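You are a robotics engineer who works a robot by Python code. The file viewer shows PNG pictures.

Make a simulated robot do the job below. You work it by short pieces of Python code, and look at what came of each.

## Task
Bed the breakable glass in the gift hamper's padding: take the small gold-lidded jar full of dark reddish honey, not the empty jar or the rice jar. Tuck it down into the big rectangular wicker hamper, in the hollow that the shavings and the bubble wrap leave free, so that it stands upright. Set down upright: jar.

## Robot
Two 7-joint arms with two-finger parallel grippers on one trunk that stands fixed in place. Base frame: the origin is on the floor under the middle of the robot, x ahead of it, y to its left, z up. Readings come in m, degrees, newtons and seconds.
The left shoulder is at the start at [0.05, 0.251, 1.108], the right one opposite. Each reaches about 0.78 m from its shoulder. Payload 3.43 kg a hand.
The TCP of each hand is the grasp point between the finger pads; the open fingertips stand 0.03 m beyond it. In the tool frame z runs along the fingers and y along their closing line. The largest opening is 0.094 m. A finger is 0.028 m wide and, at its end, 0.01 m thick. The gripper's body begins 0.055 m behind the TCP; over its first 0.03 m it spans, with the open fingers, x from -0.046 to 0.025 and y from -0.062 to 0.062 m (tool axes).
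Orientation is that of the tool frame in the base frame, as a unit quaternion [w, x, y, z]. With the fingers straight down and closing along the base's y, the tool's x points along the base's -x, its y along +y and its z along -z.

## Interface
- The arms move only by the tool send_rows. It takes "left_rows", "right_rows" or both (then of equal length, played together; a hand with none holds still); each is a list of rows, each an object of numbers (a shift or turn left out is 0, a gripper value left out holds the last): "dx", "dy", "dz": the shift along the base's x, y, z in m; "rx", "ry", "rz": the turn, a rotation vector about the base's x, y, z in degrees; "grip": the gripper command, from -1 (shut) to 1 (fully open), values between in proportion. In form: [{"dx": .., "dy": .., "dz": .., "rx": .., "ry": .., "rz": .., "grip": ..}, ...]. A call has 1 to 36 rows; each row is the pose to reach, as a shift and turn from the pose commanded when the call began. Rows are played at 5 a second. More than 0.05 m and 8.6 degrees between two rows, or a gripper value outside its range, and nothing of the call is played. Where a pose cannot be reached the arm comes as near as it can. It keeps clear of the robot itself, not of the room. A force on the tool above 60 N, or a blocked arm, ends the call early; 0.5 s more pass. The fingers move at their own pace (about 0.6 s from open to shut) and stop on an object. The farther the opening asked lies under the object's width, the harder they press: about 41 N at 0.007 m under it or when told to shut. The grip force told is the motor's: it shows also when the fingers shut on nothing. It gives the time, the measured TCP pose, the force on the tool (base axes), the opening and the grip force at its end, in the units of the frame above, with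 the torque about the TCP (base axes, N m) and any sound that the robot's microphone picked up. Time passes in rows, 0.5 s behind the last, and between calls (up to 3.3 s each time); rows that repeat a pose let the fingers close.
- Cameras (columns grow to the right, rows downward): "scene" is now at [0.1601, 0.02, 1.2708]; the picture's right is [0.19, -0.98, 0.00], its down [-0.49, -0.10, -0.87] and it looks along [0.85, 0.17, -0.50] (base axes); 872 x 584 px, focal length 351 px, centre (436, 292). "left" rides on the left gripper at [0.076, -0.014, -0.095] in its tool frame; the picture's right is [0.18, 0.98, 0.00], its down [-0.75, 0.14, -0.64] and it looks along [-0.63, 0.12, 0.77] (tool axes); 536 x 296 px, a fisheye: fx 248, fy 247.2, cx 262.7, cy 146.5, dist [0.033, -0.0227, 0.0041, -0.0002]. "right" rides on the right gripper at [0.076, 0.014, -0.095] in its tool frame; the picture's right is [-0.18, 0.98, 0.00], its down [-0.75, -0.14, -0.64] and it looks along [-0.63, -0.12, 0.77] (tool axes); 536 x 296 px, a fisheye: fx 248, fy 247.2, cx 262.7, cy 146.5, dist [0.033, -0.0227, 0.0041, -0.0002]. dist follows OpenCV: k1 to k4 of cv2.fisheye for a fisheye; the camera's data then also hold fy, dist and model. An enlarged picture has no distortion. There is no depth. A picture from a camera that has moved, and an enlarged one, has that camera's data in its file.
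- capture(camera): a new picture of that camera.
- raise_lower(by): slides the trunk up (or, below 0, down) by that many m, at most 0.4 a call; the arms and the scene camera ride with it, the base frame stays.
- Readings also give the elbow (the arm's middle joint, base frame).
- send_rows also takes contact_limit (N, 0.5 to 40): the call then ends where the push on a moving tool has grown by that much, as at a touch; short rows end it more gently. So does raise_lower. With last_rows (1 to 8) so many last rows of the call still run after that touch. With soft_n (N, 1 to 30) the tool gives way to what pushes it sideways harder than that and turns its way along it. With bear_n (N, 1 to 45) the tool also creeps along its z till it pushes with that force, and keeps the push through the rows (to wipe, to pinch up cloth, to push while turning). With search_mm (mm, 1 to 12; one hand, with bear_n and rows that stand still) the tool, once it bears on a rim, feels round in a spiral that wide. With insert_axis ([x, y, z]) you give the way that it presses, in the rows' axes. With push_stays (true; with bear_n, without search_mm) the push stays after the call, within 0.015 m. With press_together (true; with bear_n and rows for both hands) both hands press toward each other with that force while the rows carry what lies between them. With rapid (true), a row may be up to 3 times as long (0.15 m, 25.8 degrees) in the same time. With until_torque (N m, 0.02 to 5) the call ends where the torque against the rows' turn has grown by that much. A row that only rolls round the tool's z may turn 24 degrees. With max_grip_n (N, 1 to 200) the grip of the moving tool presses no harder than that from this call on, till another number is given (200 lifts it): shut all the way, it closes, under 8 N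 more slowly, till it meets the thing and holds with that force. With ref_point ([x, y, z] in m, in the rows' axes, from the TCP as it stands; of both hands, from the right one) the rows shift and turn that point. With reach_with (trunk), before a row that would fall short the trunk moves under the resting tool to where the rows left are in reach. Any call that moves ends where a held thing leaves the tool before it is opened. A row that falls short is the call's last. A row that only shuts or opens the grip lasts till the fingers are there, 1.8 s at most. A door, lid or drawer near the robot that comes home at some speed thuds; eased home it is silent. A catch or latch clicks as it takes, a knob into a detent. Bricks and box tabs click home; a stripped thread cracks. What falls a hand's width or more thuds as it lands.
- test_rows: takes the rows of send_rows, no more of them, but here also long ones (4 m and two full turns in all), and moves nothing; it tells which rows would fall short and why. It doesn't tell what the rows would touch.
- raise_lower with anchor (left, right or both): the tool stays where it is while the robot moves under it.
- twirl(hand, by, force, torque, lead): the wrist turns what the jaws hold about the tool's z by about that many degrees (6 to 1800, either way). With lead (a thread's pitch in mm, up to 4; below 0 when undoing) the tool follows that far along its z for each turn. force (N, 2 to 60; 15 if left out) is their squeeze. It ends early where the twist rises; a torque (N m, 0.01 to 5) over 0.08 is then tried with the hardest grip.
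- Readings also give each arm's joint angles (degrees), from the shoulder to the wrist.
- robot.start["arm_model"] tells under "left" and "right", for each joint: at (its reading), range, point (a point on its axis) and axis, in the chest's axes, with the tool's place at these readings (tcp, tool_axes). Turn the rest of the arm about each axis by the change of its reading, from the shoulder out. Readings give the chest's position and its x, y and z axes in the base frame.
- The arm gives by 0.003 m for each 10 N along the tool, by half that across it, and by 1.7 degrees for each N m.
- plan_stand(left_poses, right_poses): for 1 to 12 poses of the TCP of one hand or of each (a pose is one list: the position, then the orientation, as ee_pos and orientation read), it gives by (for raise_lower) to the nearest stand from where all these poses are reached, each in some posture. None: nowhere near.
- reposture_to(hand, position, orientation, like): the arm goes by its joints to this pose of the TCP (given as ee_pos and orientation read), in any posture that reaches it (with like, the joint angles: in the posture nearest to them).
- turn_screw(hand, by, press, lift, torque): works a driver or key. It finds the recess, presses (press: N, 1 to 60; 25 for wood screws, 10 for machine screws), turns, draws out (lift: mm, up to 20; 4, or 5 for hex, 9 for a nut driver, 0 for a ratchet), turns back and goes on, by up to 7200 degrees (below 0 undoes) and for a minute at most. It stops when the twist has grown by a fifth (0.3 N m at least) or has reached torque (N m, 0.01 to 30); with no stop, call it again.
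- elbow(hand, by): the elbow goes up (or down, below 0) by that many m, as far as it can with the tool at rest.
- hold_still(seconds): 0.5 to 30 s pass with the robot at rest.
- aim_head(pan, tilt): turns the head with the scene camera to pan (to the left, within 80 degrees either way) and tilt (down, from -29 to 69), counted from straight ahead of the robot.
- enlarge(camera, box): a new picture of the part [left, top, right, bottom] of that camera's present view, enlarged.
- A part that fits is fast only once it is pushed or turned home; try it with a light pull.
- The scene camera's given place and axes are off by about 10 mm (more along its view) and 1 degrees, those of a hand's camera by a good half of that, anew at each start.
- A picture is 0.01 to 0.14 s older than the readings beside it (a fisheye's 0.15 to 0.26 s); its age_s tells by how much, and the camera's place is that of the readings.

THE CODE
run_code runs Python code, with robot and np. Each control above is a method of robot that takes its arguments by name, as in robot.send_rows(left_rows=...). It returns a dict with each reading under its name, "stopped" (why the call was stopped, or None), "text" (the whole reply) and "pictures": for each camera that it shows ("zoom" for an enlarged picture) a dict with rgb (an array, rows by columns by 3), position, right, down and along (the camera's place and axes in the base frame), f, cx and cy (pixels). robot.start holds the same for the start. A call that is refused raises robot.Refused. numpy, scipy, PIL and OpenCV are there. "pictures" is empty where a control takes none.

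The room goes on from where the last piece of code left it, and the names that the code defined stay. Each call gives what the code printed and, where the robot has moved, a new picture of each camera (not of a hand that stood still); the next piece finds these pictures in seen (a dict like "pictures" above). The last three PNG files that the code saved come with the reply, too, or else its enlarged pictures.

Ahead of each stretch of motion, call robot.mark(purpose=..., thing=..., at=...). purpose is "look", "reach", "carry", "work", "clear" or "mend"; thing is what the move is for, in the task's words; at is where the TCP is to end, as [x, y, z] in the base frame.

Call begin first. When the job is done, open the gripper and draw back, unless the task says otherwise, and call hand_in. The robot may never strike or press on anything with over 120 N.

Request:
begin()

```text
The code runs in /workdir/runs/start0.
time_s: 0.0
left_ee_pos: [0.3166, 0.1274, 1.1648]
left_orientation: [0.0, 0.0, 1.0, 0.0]
left_wrist_force: [0.8, 0.3, -0.4]
left_moment: [0.01, -0.01, -0.03]
left_opening: 0.0939
left_finger_force: 0.2
left_joint angles: [113.7, 29.8, -66.8, 106.1, -57.5, 115.2, -91.8]
left_elbow: [0.2922, 0.3818, 1.2244]
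right_ee_pos: [0.2866, -0.1838, 1.2026]
right_orientation: [0.0, 0.0, 1.0, 0.001]
right_wrist_force: [-1.2, 0.8, -0.6]
right_moment: [0.0, -0.01, 0.0]
right_opening: 0.0941
right_finger_force: 0.1
right_joint angles: [128.1, 41.7, -75.0, 108.3, -46.2, 115.2, -99.1]
right_elbow: [0.2335, -0.4332, 1.2556]
trunk travel left (down, up): [-0.324, 0.108]
chest position: [0.0005, 0.0005, 1.1075]
chest axes: [[1.0, -0.0002, 0.0], [0.0002, 1.0, 0.0], [0.0, 0.0, 1.0]]
head pan, tilt: [11.2, 29.8]
at 0 s; pictures: scene, right, left
```

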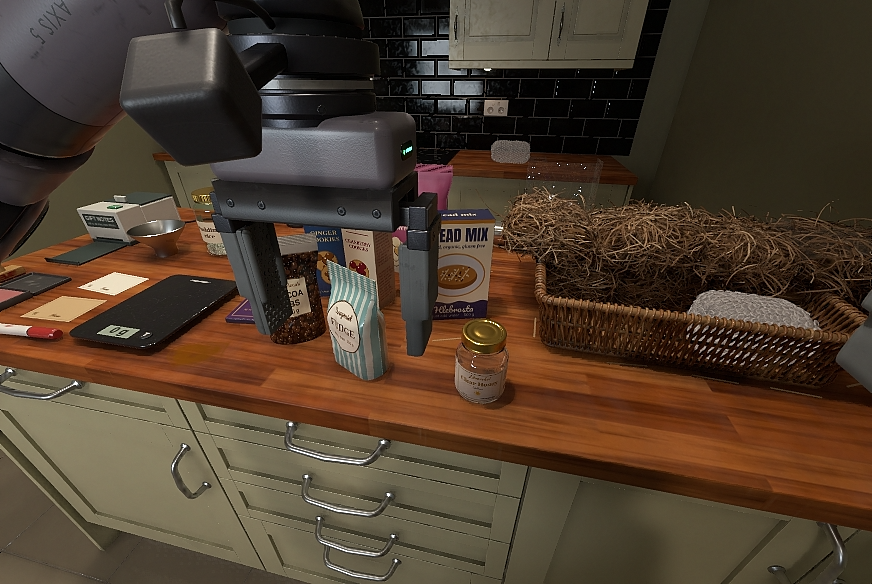

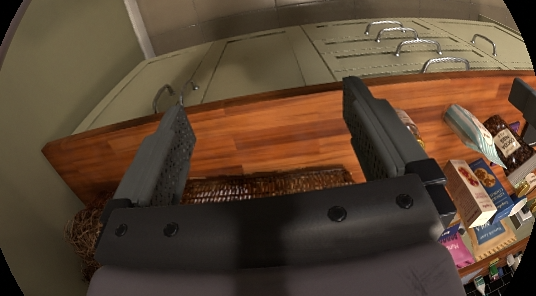

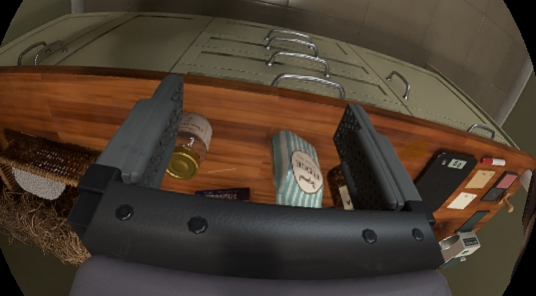

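```python
from PIL import Image
s=robot.start
print(s.keys())
for k,v in s['pictures'].items():
    print(k,{a:b for a,b in v.items() if a!='rgb'})
print(s['arm_model'])
r=robot.enlarge(camera='scene',box=[420,290,560,420]); Image.fromarray(r['pictures']['zoom']['rgb']).save('a.png')
print(r['text'], {a:b for a,b in r['pictures']['zoom'].items() if a!='rgb'}, r['pictures']['zoom']['rgb'].shape)
r=robot.enlarge(camera='scene',box=[490,160,872,420]); Image.fromarray(r['pictures']['zoom']['rgb']).save('b.png')
r=robot.enlarge(camera='scene',box=[130,150,450,380]); Image.fromarray(r['pictures']['zoom']['rgb']).save('c.png')
```

```text
dict_keys(['stopped', 'text', 'time_s', 'left_ee_pos', 'left_orientation', 'left_wrist_force', 'left_moment', 'left_opening', 'left_finger_force', 'left_joint angles', 'left_elbow', 'right_ee_pos', 'right_orientation', 'right_wrist_force', 'right_moment', 'right_opening', 'right_finger_force', 'right_joint angles', 'right_elbow', 'trunk travel left (down, up)', 'chest position', 'chest axes', 'head pan, tilt', 'pictures', 'arm_model'])
scene {'position': array([0.1601, 0.02  , 1.2708]), 'right': array([ 0.1934, -0.9811,  0.    ]), 'down': array([-0.4874, -0.0961, -0.8679]), 'along': array([ 0.8515,  0.1679, -0.4968]), 'f': 350.9, 'cx': 436.0, 'cy': 292.0, 'age_s': 0.021}
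right {'position': array([ 0.2118, -0.1715,  1.2977]), 'right': array([ 1.844e-01,  9.829e-01, -5.000e-04]), 'down': array([ 0.7542, -0.1412,  0.6413]), 'along': array([ 0.6303, -0.1186, -0.7672]), 'f': 248.0, 'cx': 262.7, 'cy': 146.5, 'fy': 247.2, 'dist': array([ 0.033 , -0.0227,  0.0041, -0.0002]), 'model': 'fisheye', 'age_s': 0.233}
left {'position': array([0.2388, 0.1125, 1.261 ]), 'right': array([-1.842e-01,  9.829e-01, -1.000e-04]), 'down': array([0.7522, 0.141 , 0.6438]), 'along': array([ 0.6327,  0.1185, -0.7652]), 'f': 248.0, 'cx': 262.7, 'cy': 146.5, 'fy': 247.2, 'dist': array([ 0.033 , -0.0227,  0.0041, -0.0002]), 'model': 'fisheye', 'age_s': 0.183}
{'left': {'at': [113.72, 29.75, -66.82, 106.14, -57.46, 115.16, -91.81], 'range': [[-66.0, 170.0], [-23.0, 147.0], [-147.0, 147.0], [2.0, 144.0], [-164.0, 164.0], [-115.0, 115.0], [-172.0, 172.0]], 'point': [[0.05, 0.1867, 0.0], [0.05, 0.2511, 0.0], [0.121, 0.2954, 0.0312], [0.2917, 0.3829, 0.1148], [0.311, 0.3046, 0.1638], [0.3165, 0.1275, 0.2471], [0.3165, 0.1274, 0.1921]], 'axis': [[0.0, -1.0, 0.0], [-0.4023, 0.0, 0.9155], [-0.7948, -0.4963, -0.3493], [0.5487, -0.3418, -0.763], [-0.0281, 0.9046, -0.4254], [0.9995, 0.031, -0.0001], [0.0001, 0.0003, 1.0]], 'slides': [False, False, False, False, False, False, False], 'tcp': [0.3165, 0.1274, 0.0571], 'tool_axes': [[-1.0, 0.0005, 0.0001], [0.0005, 1.0, -0.0003], [-0.0001, -0.0003, -1.0]]}, 'right': {'at': [128.12, 41.72, -74.95, 108.28, -46.23, 115.16, -99.12], 'range': [[-66.0, 170.0], [-23.0, 147.0], [-147.0, 147.0], [2.0, 144.0], [-164.0, 164.0], [-115.0, 115.0], [-172.0, 172.0]], 'point': [[0.05, -0.1867, 0.0], [0.05, -0.2511, 0.0], [0.1024, -0.3106, 0.0411], [0.2317, -0.4348, 0.1491], [0.2582, -0.3606, 0.2009], [0.2864, -0.1856, 0.2844], [0.2864, -0.1856, 0.2294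]], 'axis': [[0.0, -1.0, 0.0], [0.6173, 0.0, -0.7868], [0.5873, -0.6655, 0.4607], [-0.732, -0.1938, 0.6532], [0.1438, 0.8932, 0.4261], [-0.9873, 0.159, -0.0002], [0.0003, 0.001, -1.0]], 'slides': [False, False, False, False, False, False, False], 'tcp': [0.2865, -0.1855, 0.0944], 'tool_axes': [[-1.0, 0.0006, -0.0003], [0.0006, 1.0, 0.001], [0.0003, 0.001, -1.0]]}}
4.49 times; it has an f, cx and cy of its own {'position': array([0.1601, 0.02  , 1.2708]), 'right': array([ 0.1934, -0.9811,  0.    ]), 'down': array([-0.4874, -0.0961, -0.8679]), 'along': array([ 0.8515,  0.1679, -0.4968]), 'f': 1576.5, 'cx': 193.4, 'cy': 9.0, 'age_s': 0.021} (584, 872, 3)
at 0 s; pictures: a.png, b.png, c.png
```

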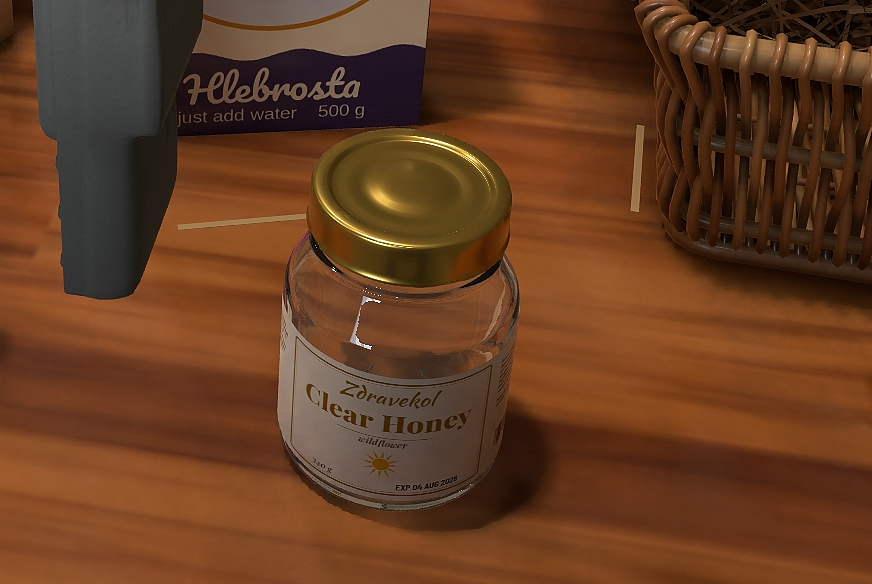

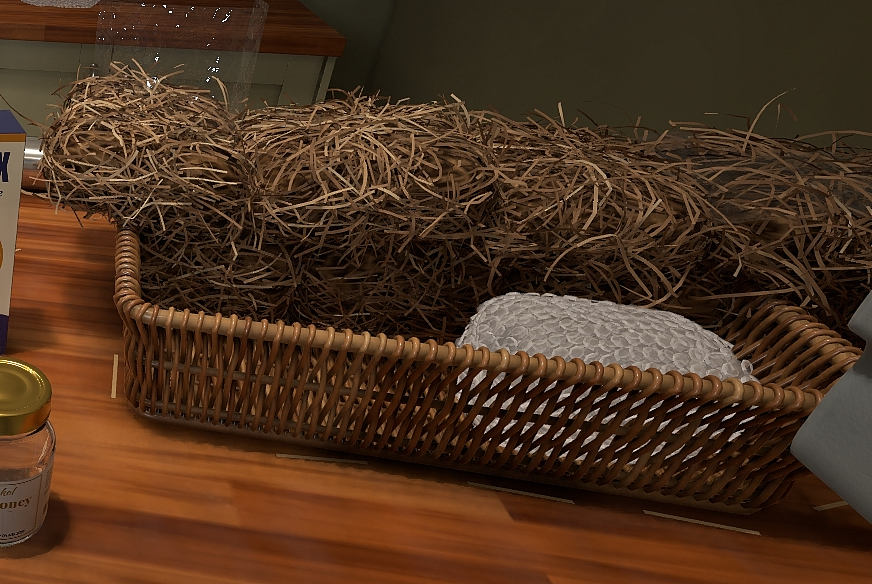

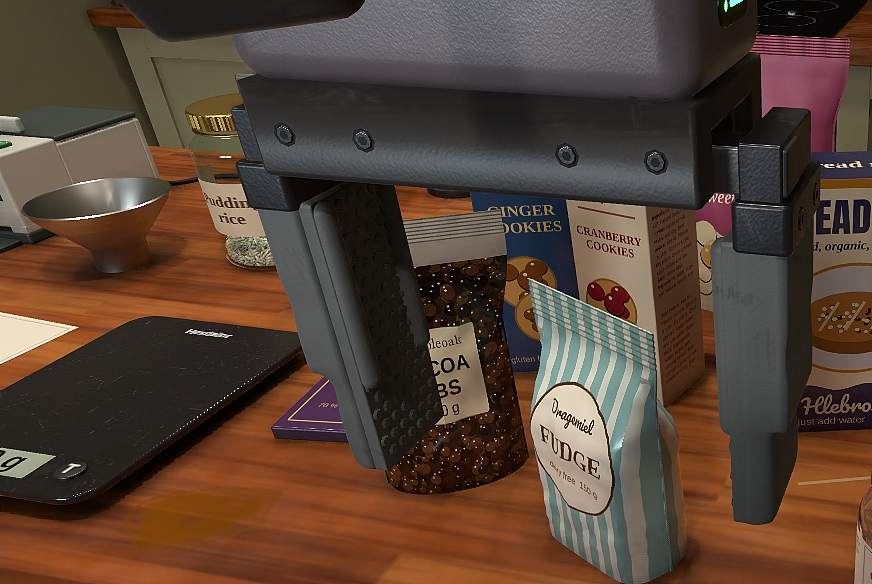

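```python
def zoom(cam,box,fn):
    r=robot.enlarge(camera=cam,box=box); p=r['pictures']['zoom']; Image.fromarray(p['rgb']).save(fn); return p
zoom('right',[400,80,536,296],'a.png')
zoom('left',[140,90,260,210],'b.png')
zoom('scene',[240,180,400,290],'c.png')
```

```text
at 0 s; pictures: a.png, b.png, c.png
```

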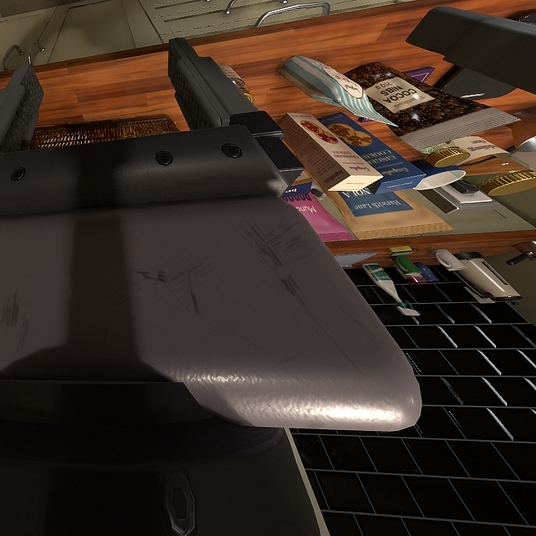

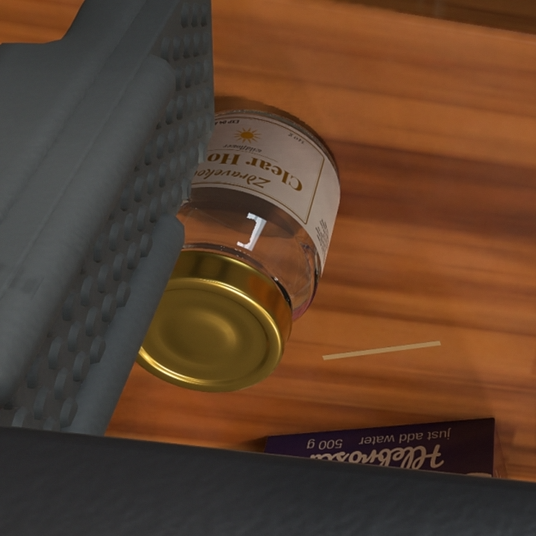

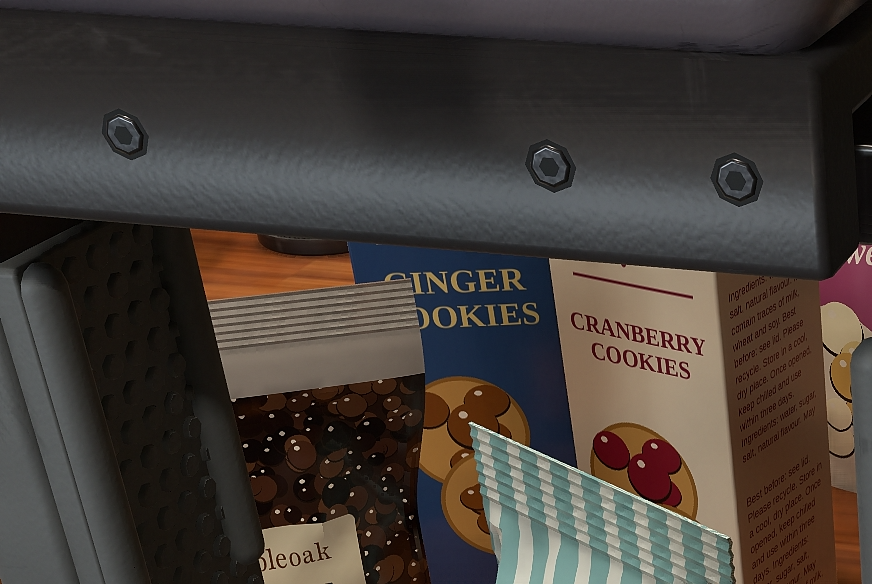

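```python
p=zoom('right',[495,150,536,205],'a.png')
im=Image.fromarray(p['rgb']).rotate(180); im.save('a.png')
print({a:b for a,b in p.items() if a!='rgb'})
pz=p
Image.fromarray(s['pictures']['right']['rgb']).rotate(180).resize((1608,888),Image.LANCZOS).save('b.png')
Image.fromarray(s['pictures']['left']['rgb']).rotate(180).resize((1608,888),Image.LANCZOS).save('c.png')
```

```text
{'position': array([ 0.2118, -0.1715,  1.2977]), 'right': array([ 1.844e-01,  9.829e-01, -5.000e-04]), 'down': array([ 0.7542, -0.1412,  0.6413]), 'along': array([ 0.6303, -0.1186, -0.7672]), 'f': 816.1, 'cx': -1080.6, 'cy': 86.1, 'age_s': 0.233}
at 0 s; pictures: a.png, b.png, c.png
```

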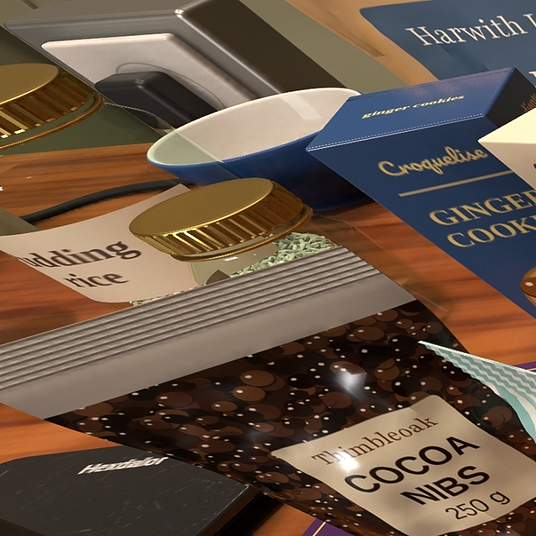

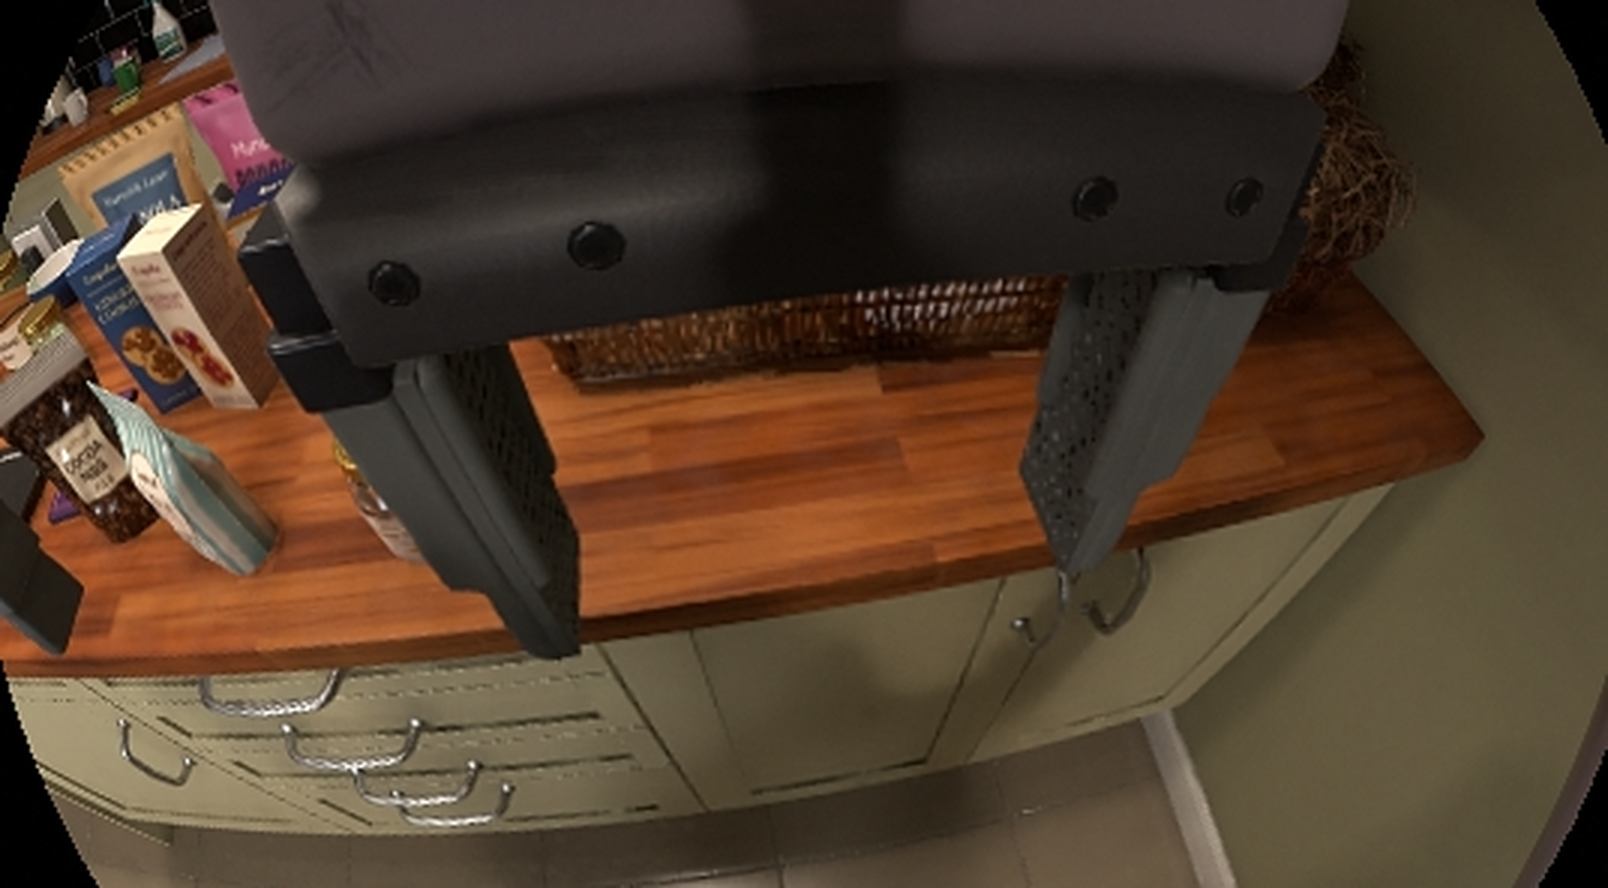

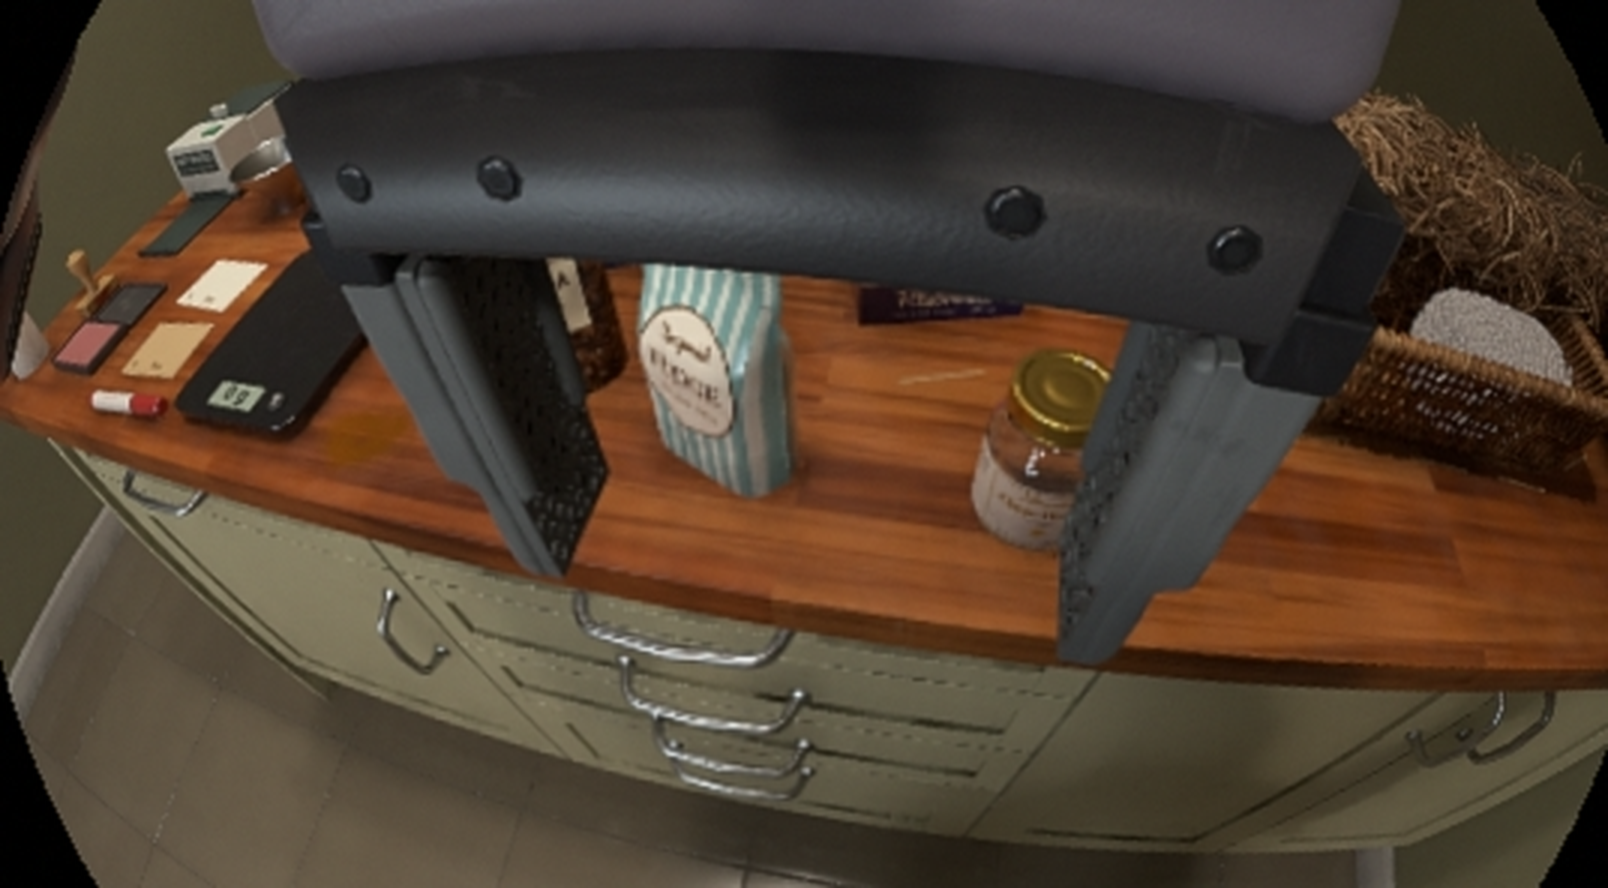

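```python
S0=s['pictures']['scene']; R0=s['pictures']['right']; L0=s['pictures']['left']
Z0=zoom('scene',[430,310,540,410],'z0.png')
ZH0=zoom('scene',[500,230,760,400],'zh0.png')
ZL0=zoom('left',[140,90,260,210],'zl0.png')
robot.mark(purpose='look',thing='honey jar and hamper',at=list(s['right_ee_pos']))
r=robot.aim_head(pan=-12,tilt=32)
print(r['text'])
```

```text
time_s: 1.3
left_ee_pos: [0.3166, 0.1275, 1.1648]
left_orientation: [0.0, 0.0, 1.0, 0.0]
left_wrist_force: [0.0, -0.6, 0.0]
left_moment: [0.0, 0.05, 0.01]
left_opening: 0.0939
left_finger_force: 0.1
left_joint angles: [113.7, 29.8, -66.8, 106.1, -57.5, 115.2, -91.8]
left_elbow: [0.2922, 0.3818, 1.2244]
right_ee_pos: [0.2867, -0.1838, 1.2026]
right_orientation: [0.0, 0.0, 1.0, 0.001]
right_wrist_force: [0.2, 0.0, -0.4]
right_moment: [0.01, 0.02, -0.03]
right_opening: 0.0941
right_finger_force: 0.0
right_joint angles: [128.1, 41.7, -75.0, 108.3, -46.2, 115.2, -99.1]
right_elbow: [0.2335, -0.4332, 1.2556]
trunk travel left (down, up): [-0.324, 0.108]
chest position: [0.0005, 0.0005, 1.1075]
chest axes: [[1.0, 0.0, 0.0], [0.0, 1.0, 0.0], [0.0, 0.0, 1.0]]
head pan, tilt: [-12.0, 32.1]
at 1 s; pictures: scene, z0.png, zh0.png, zl0.png
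```

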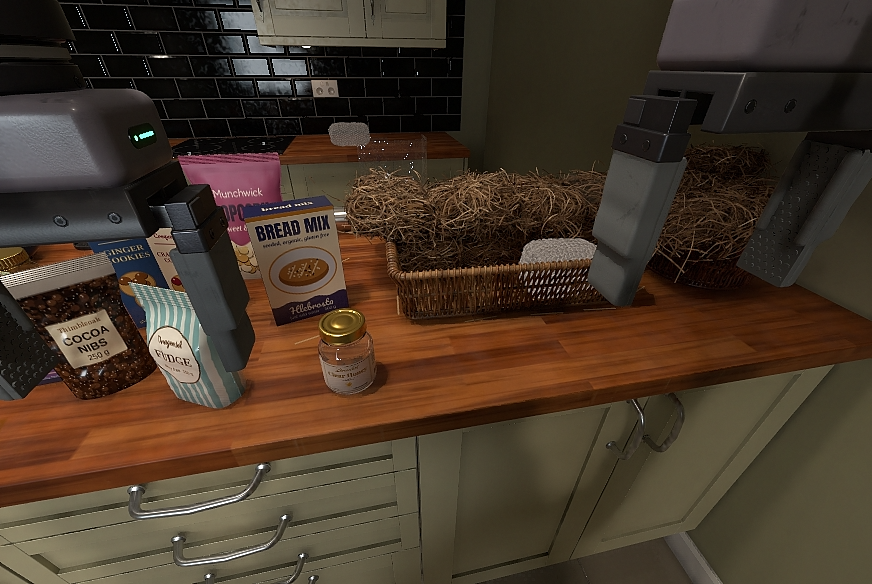

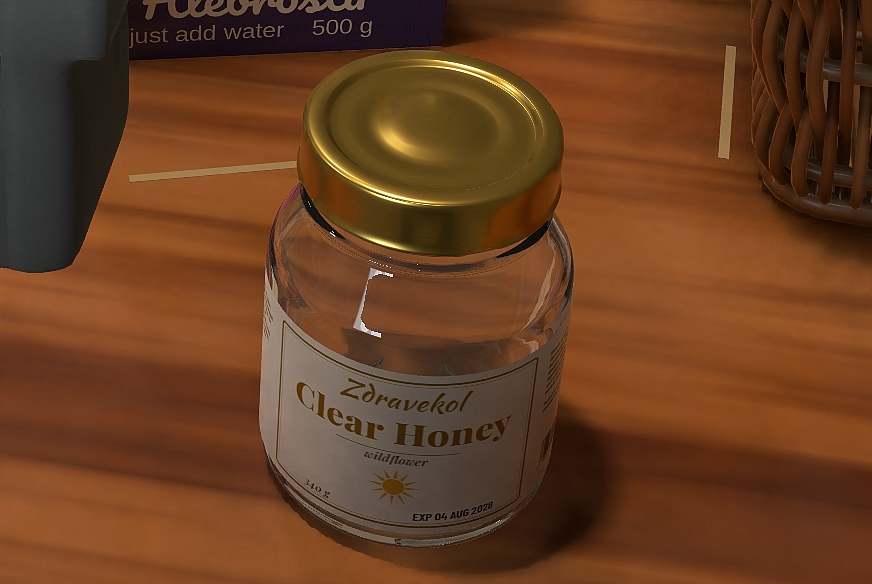

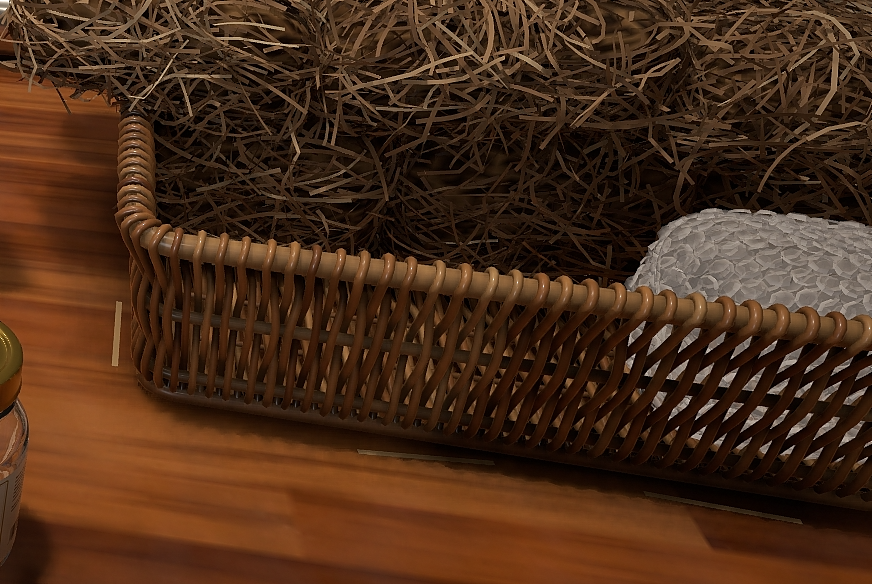

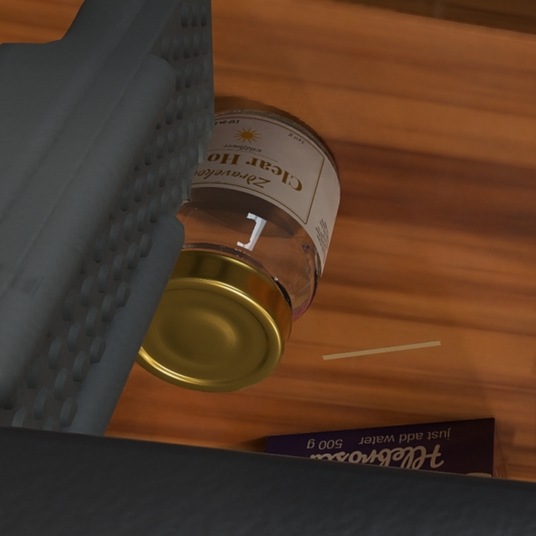

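```python
S1=seen['scene']
print({a:b for a,b in S1.items() if a!='rgb'})
ZF1=zoom('scene',[0,220,110,310],'a.png')
Z1=zoom('scene',[295,300,400,400],'b.png')
ZH1=zoom('scene',[360,180,620,340],'c.png')
```

```text
{'position': array([ 0.1585, -0.0213,  1.2667]), 'right': array([-0.2077, -0.9782,  0.    ]), 'down': array([-0.5193,  0.1103, -0.8474]), 'along': array([ 0.829 , -0.176 , -0.5309]), 'f': 350.9, 'cx': 436.0, 'cy': 292.0, 'age_s': 0.028}
at 1 s; pictures: a.png, b.png, c.png
```

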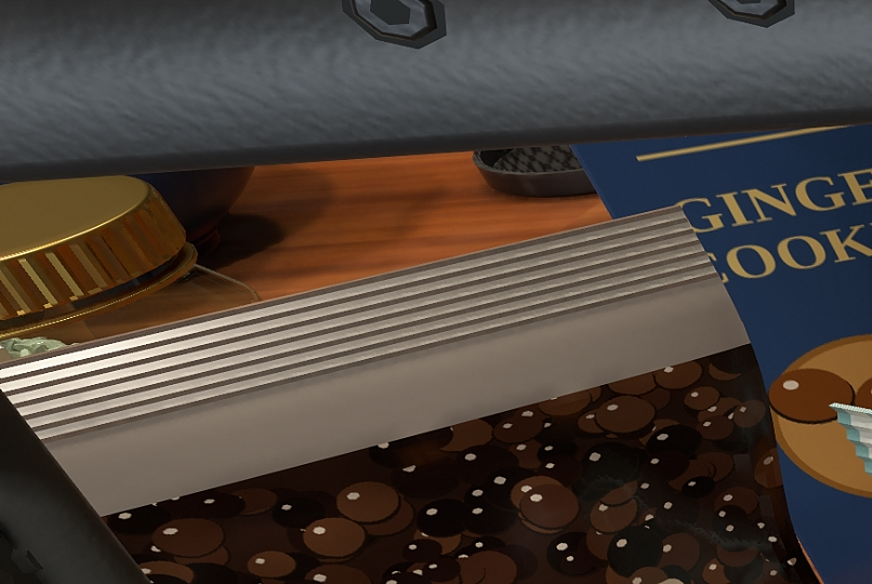

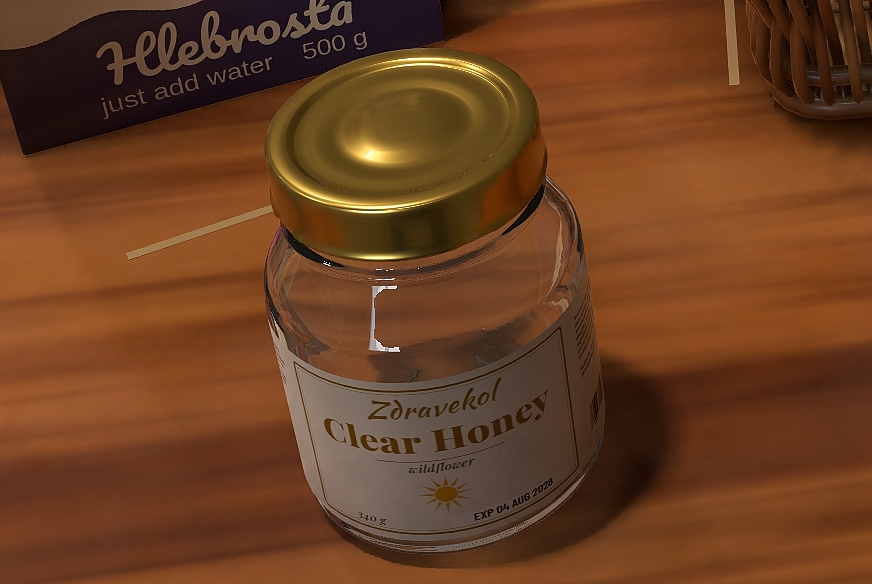

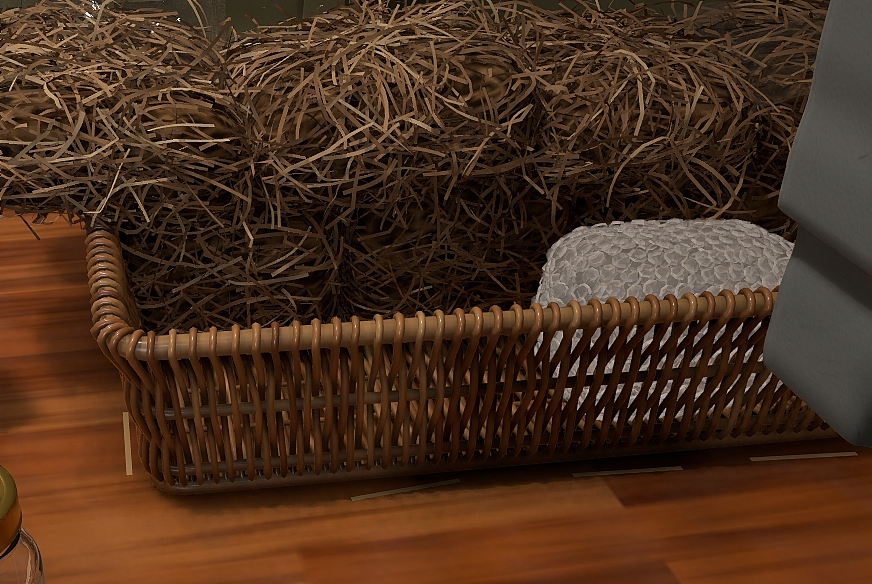

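```python
import cv2
def rectify(p,center_px,f=900,size=(800,700)):
    d=p['along']+p['right']*(center_px[0]-p['cx'])/p['f']+p['down']*(center_px[1]-p['cy'])/p['f']; d/=np.linalg.norm(d)
    rt=np.cross(d,[0,0,1.]); rt/=np.linalg.norm(rt); dn=np.cross(d,rt)
    u,v=np.meshgrid(np.arange(size[0]),np.arange(size[1]))
    D=d+rt*((u-size[0]/2)/f)[...,None]+dn*((v-size[1]/2)/f)[...,None]
    z=D@p['along']; mx=(D@p['right'])/z*p['f']+p['cx']; my=(D@p['down'])/z*p['f']+p['cy']
    rgb=cv2.remap(p['rgb'],mx.astype('f4'),my.astype('f4'),cv2.INTER_CUBIC)
    return dict(rgb=rgb,position=p['position'],right=rt,down=dn,along=d,f=f,cx=size[0]/2,cy=size[1]/2)
q=rectify(pz,(220,280),f=3000)
Image.fromarray(q['rgb']).save('a.png')
zoom('scene',[600,130,872,330],'b.png')
zoom('scene',[160,110,460,330],'c.png')
```

```text
at 1 s; pictures: a.png, b.png, c.png
```

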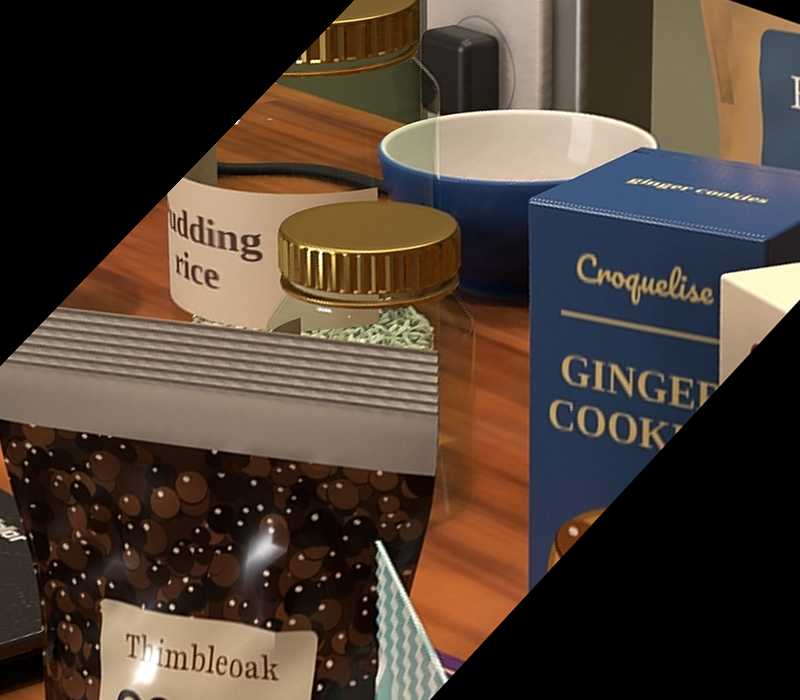

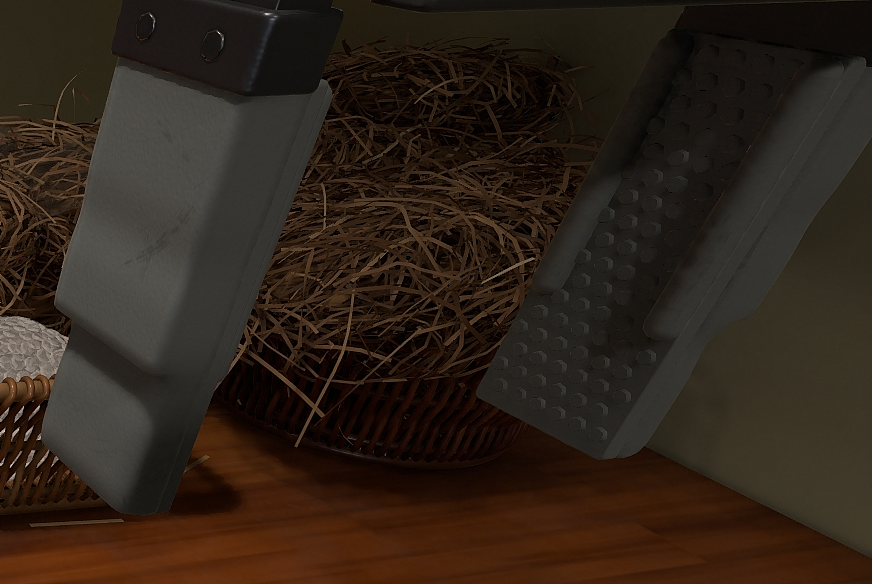

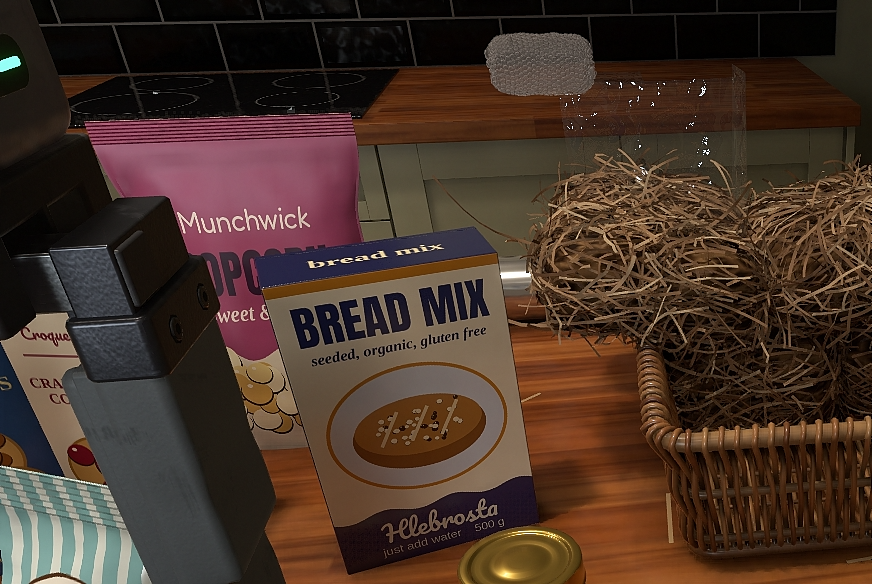

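```python
def ray(p,u,v):
    if p.get('model')=='fisheye':
        K=np.array([[p['f'],0,p['cx']],[0,p['fy'],p['cy']],[0,0,1]])
        x,y=cv2.fisheye.undistortPoints(np.array([[[u,v]]],float),K,np.array(p['dist']))[0,0]
    else: x,y=(u-p['cx'])/p['f'],(v-p['cy'])/p['f']
    d=p['along']+x*p['right']+y*p['down']; return np.array(p['position']),d/np.linalg.norm(d)
def tri(*rs):
    A=sum(np.eye(3)-np.outer(d,d) for o,d in rs); b=sum((np.eye(3)-np.outer(d,d))@o for o,d in rs)
    X=np.linalg.solve(A,b); return X,[round(float(np.linalg.norm(np.cross(X-o,d))),4) for o,d in rs]
def onz(p,u,v,z):
    o,d=ray(p,u,v); return o+d*(z-o[2])/d[2]
def proj(p,X):
    X=np.atleast_2d(X)-p['position']; c=np.stack([X@p['right'],X@p['down'],X@p['along']],1)
    if p.get('model')=='fisheye':
        K=np.array([[p['f'],0,p['cx']],[0,p['fy'],p['cy']],[0,0,1]])
        return cv2.fisheye.projectPoints(c[:,None,:],np.zeros(3),np.zeros(3),K,np.array(p['dist']))[0][:,0]
    return c[:,:2]/c[:,2:]*p['f']+[p['cx'],p['cy']]
np.set_printoptions(precision=4,suppress=True)
print('lid',tri(ray(Z0,432,123),ray(Z1,402,125),ray(ZL0,208,334)))
print('sun',tri(ray(Z0,393,486),ray(Z1,446,494),ray(ZL0,247,135)))
print('straw end',tri(ray(Z0,130,178),ray(Z1,127,256),ray(ZL0,440,343)))
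print('bread corner',tri(ray(Z1,24,156),ray(ZL0,494,418)))
Image.fromarray(R0['rgb']).resize((1608,888),Image.LANCZOS).save('a.png')
ZR0=zoom('right',[260,130,380,210],'b.png')
ZLh=zoom('left',[0,110,130,240],'c.png')
```

```text
lid (array([0.5432, 0.0285, 0.9875]), [0.0063, 0.0065, 0.01])
sun (array([0.491 , 0.0287, 0.9246]), [0.0069, 0.0079, 0.011])
straw end (array([0.6391, 0.1209, 0.8844]), [0.0069, 0.0077, 0.0125])
bread corner (array([0.7164, 0.1633, 0.863 ]), [0.0097, 0.0097])
at 1 s; pictures: a.png, b.png, c.png
```

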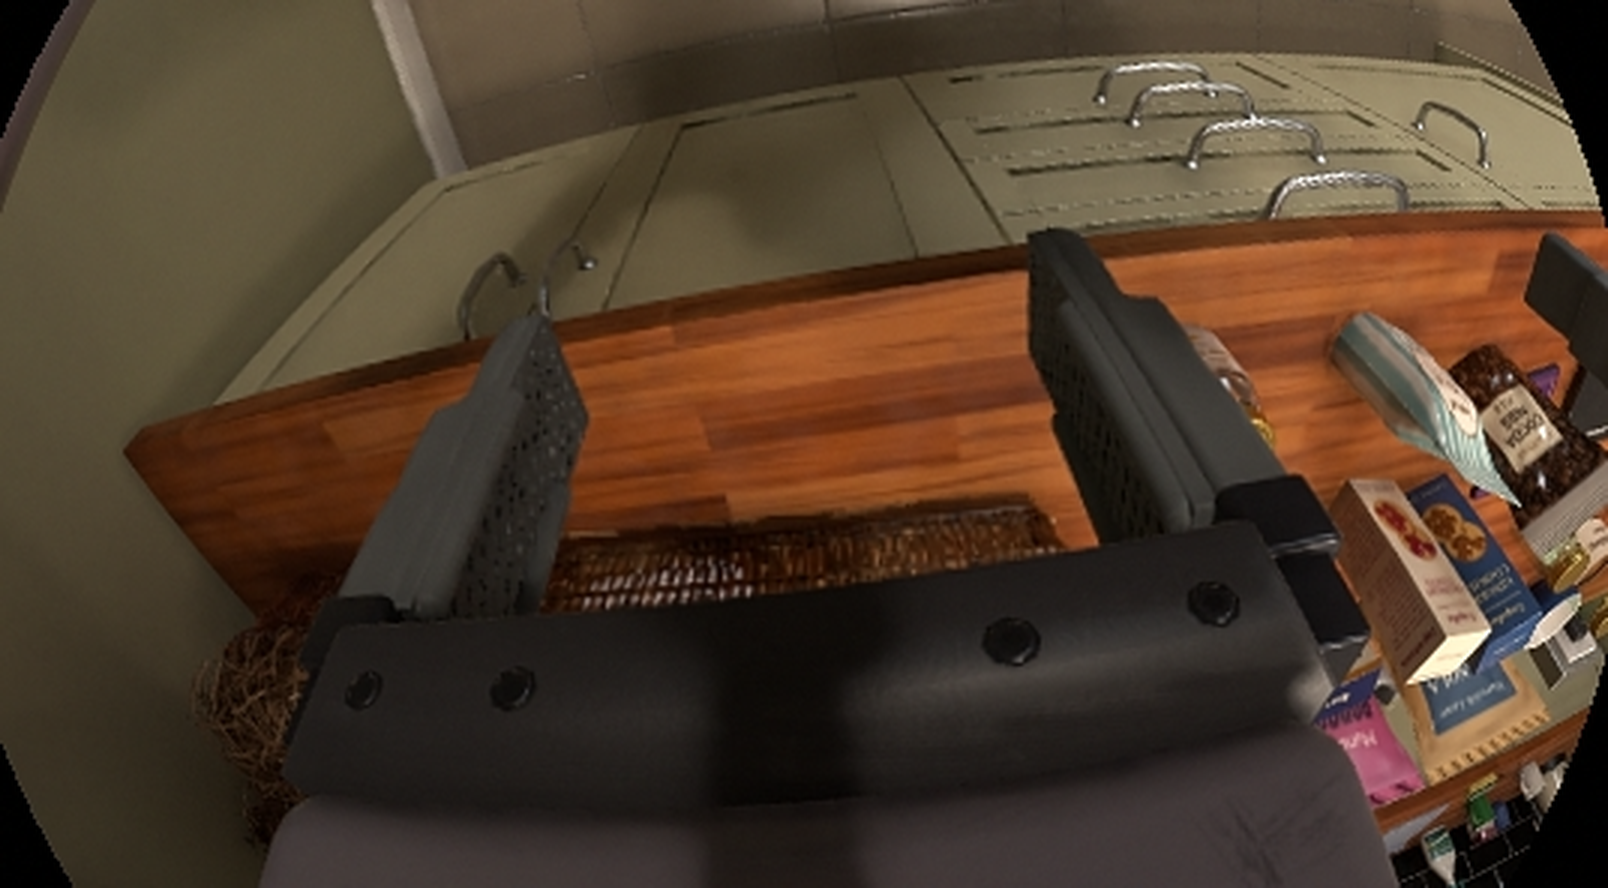

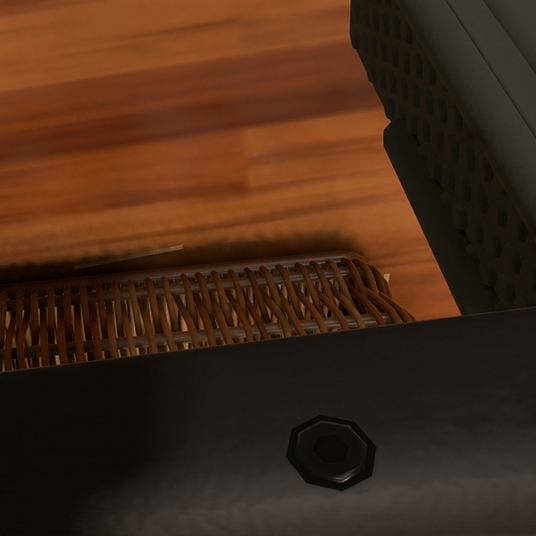

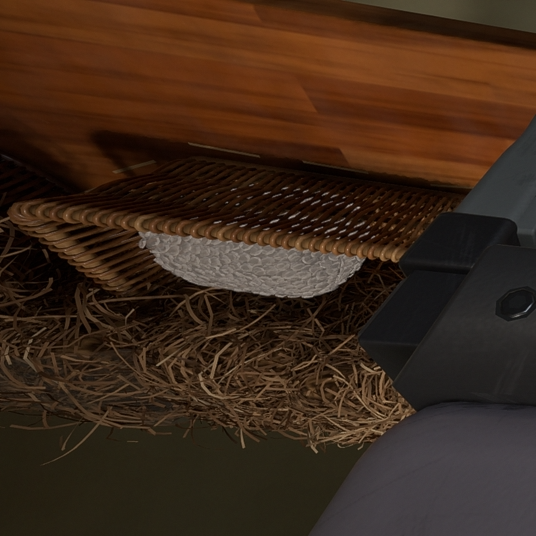

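```python
ZRa=zoom('right',[410,45,490,95],'a.png')
ZLa=zoom('left',[260,55,360,115],'b.png')
ZSa=zoom('scene',[110,430,430,584],'c.png')
```

```text
at 1 s; pictures: a.png, b.png, c.png
```

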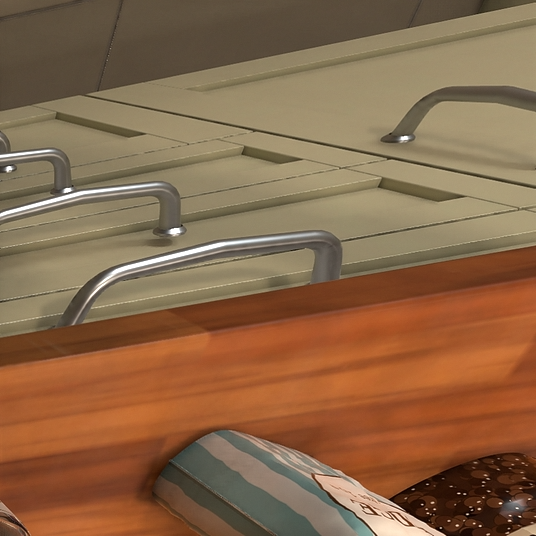

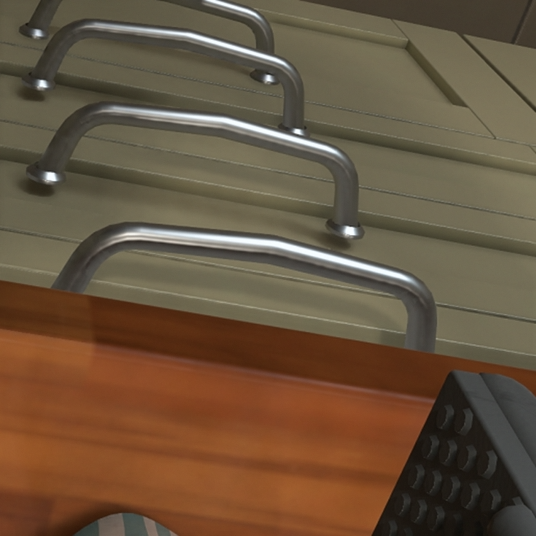

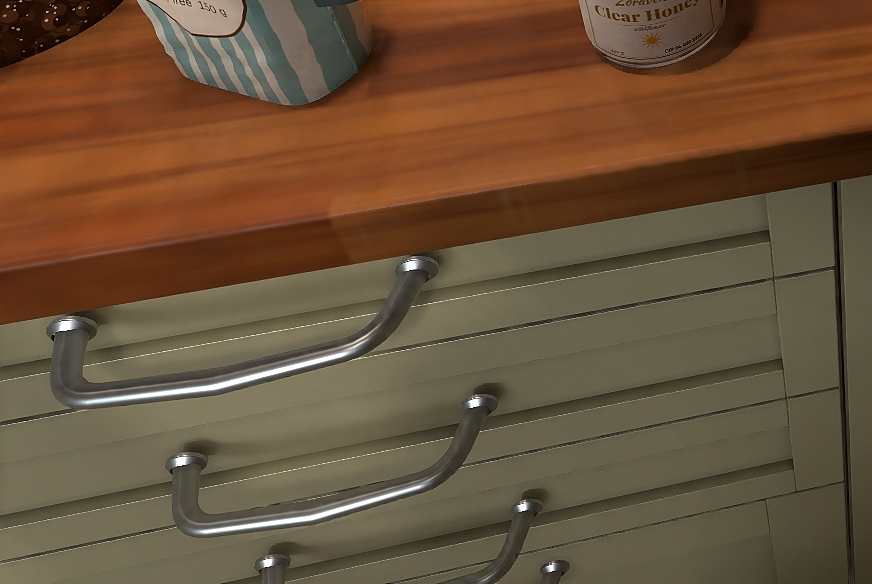

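```python
ZRb=zoom('right',[140,70,210,125],'a.png')
ZLb=zoom('left',[5,30,75,80],'b.png')
ZSb=zoom('scene',[570,380,720,480],'c.png')
```

```text
at 1 s; pictures: a.png, b.png, c.png
```

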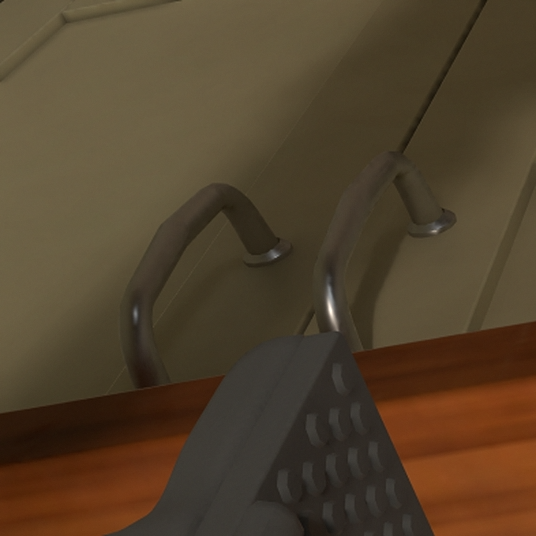

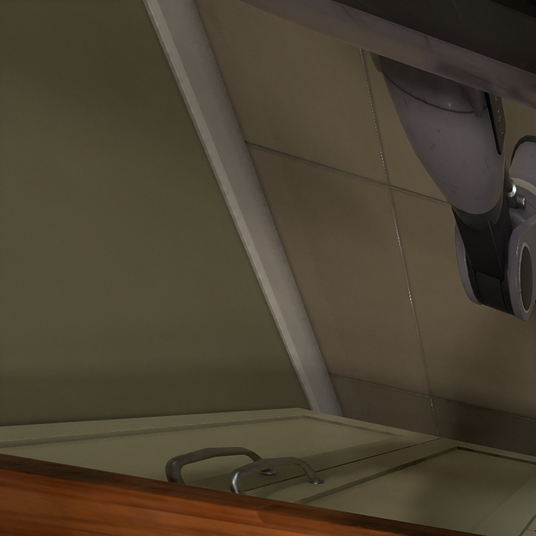

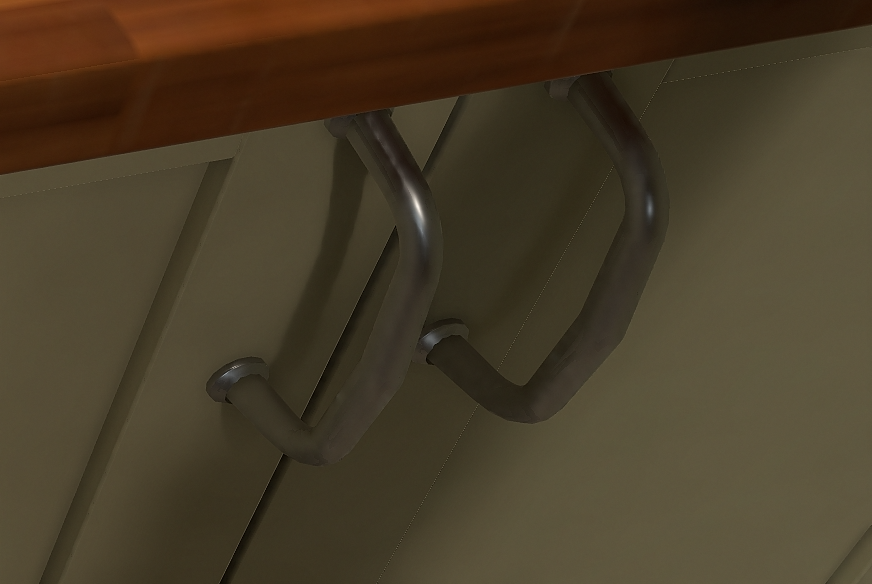

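```python
ZRc=zoom('right',[440,70,536,170],'a.png')
ZLc=zoom('left',[260,125,350,215],'b.png')
ZSc=zoom('scene',[0,250,270,430],'c.png')
```

```text
at 1 s; pictures: a.png, b.png, c.png
```

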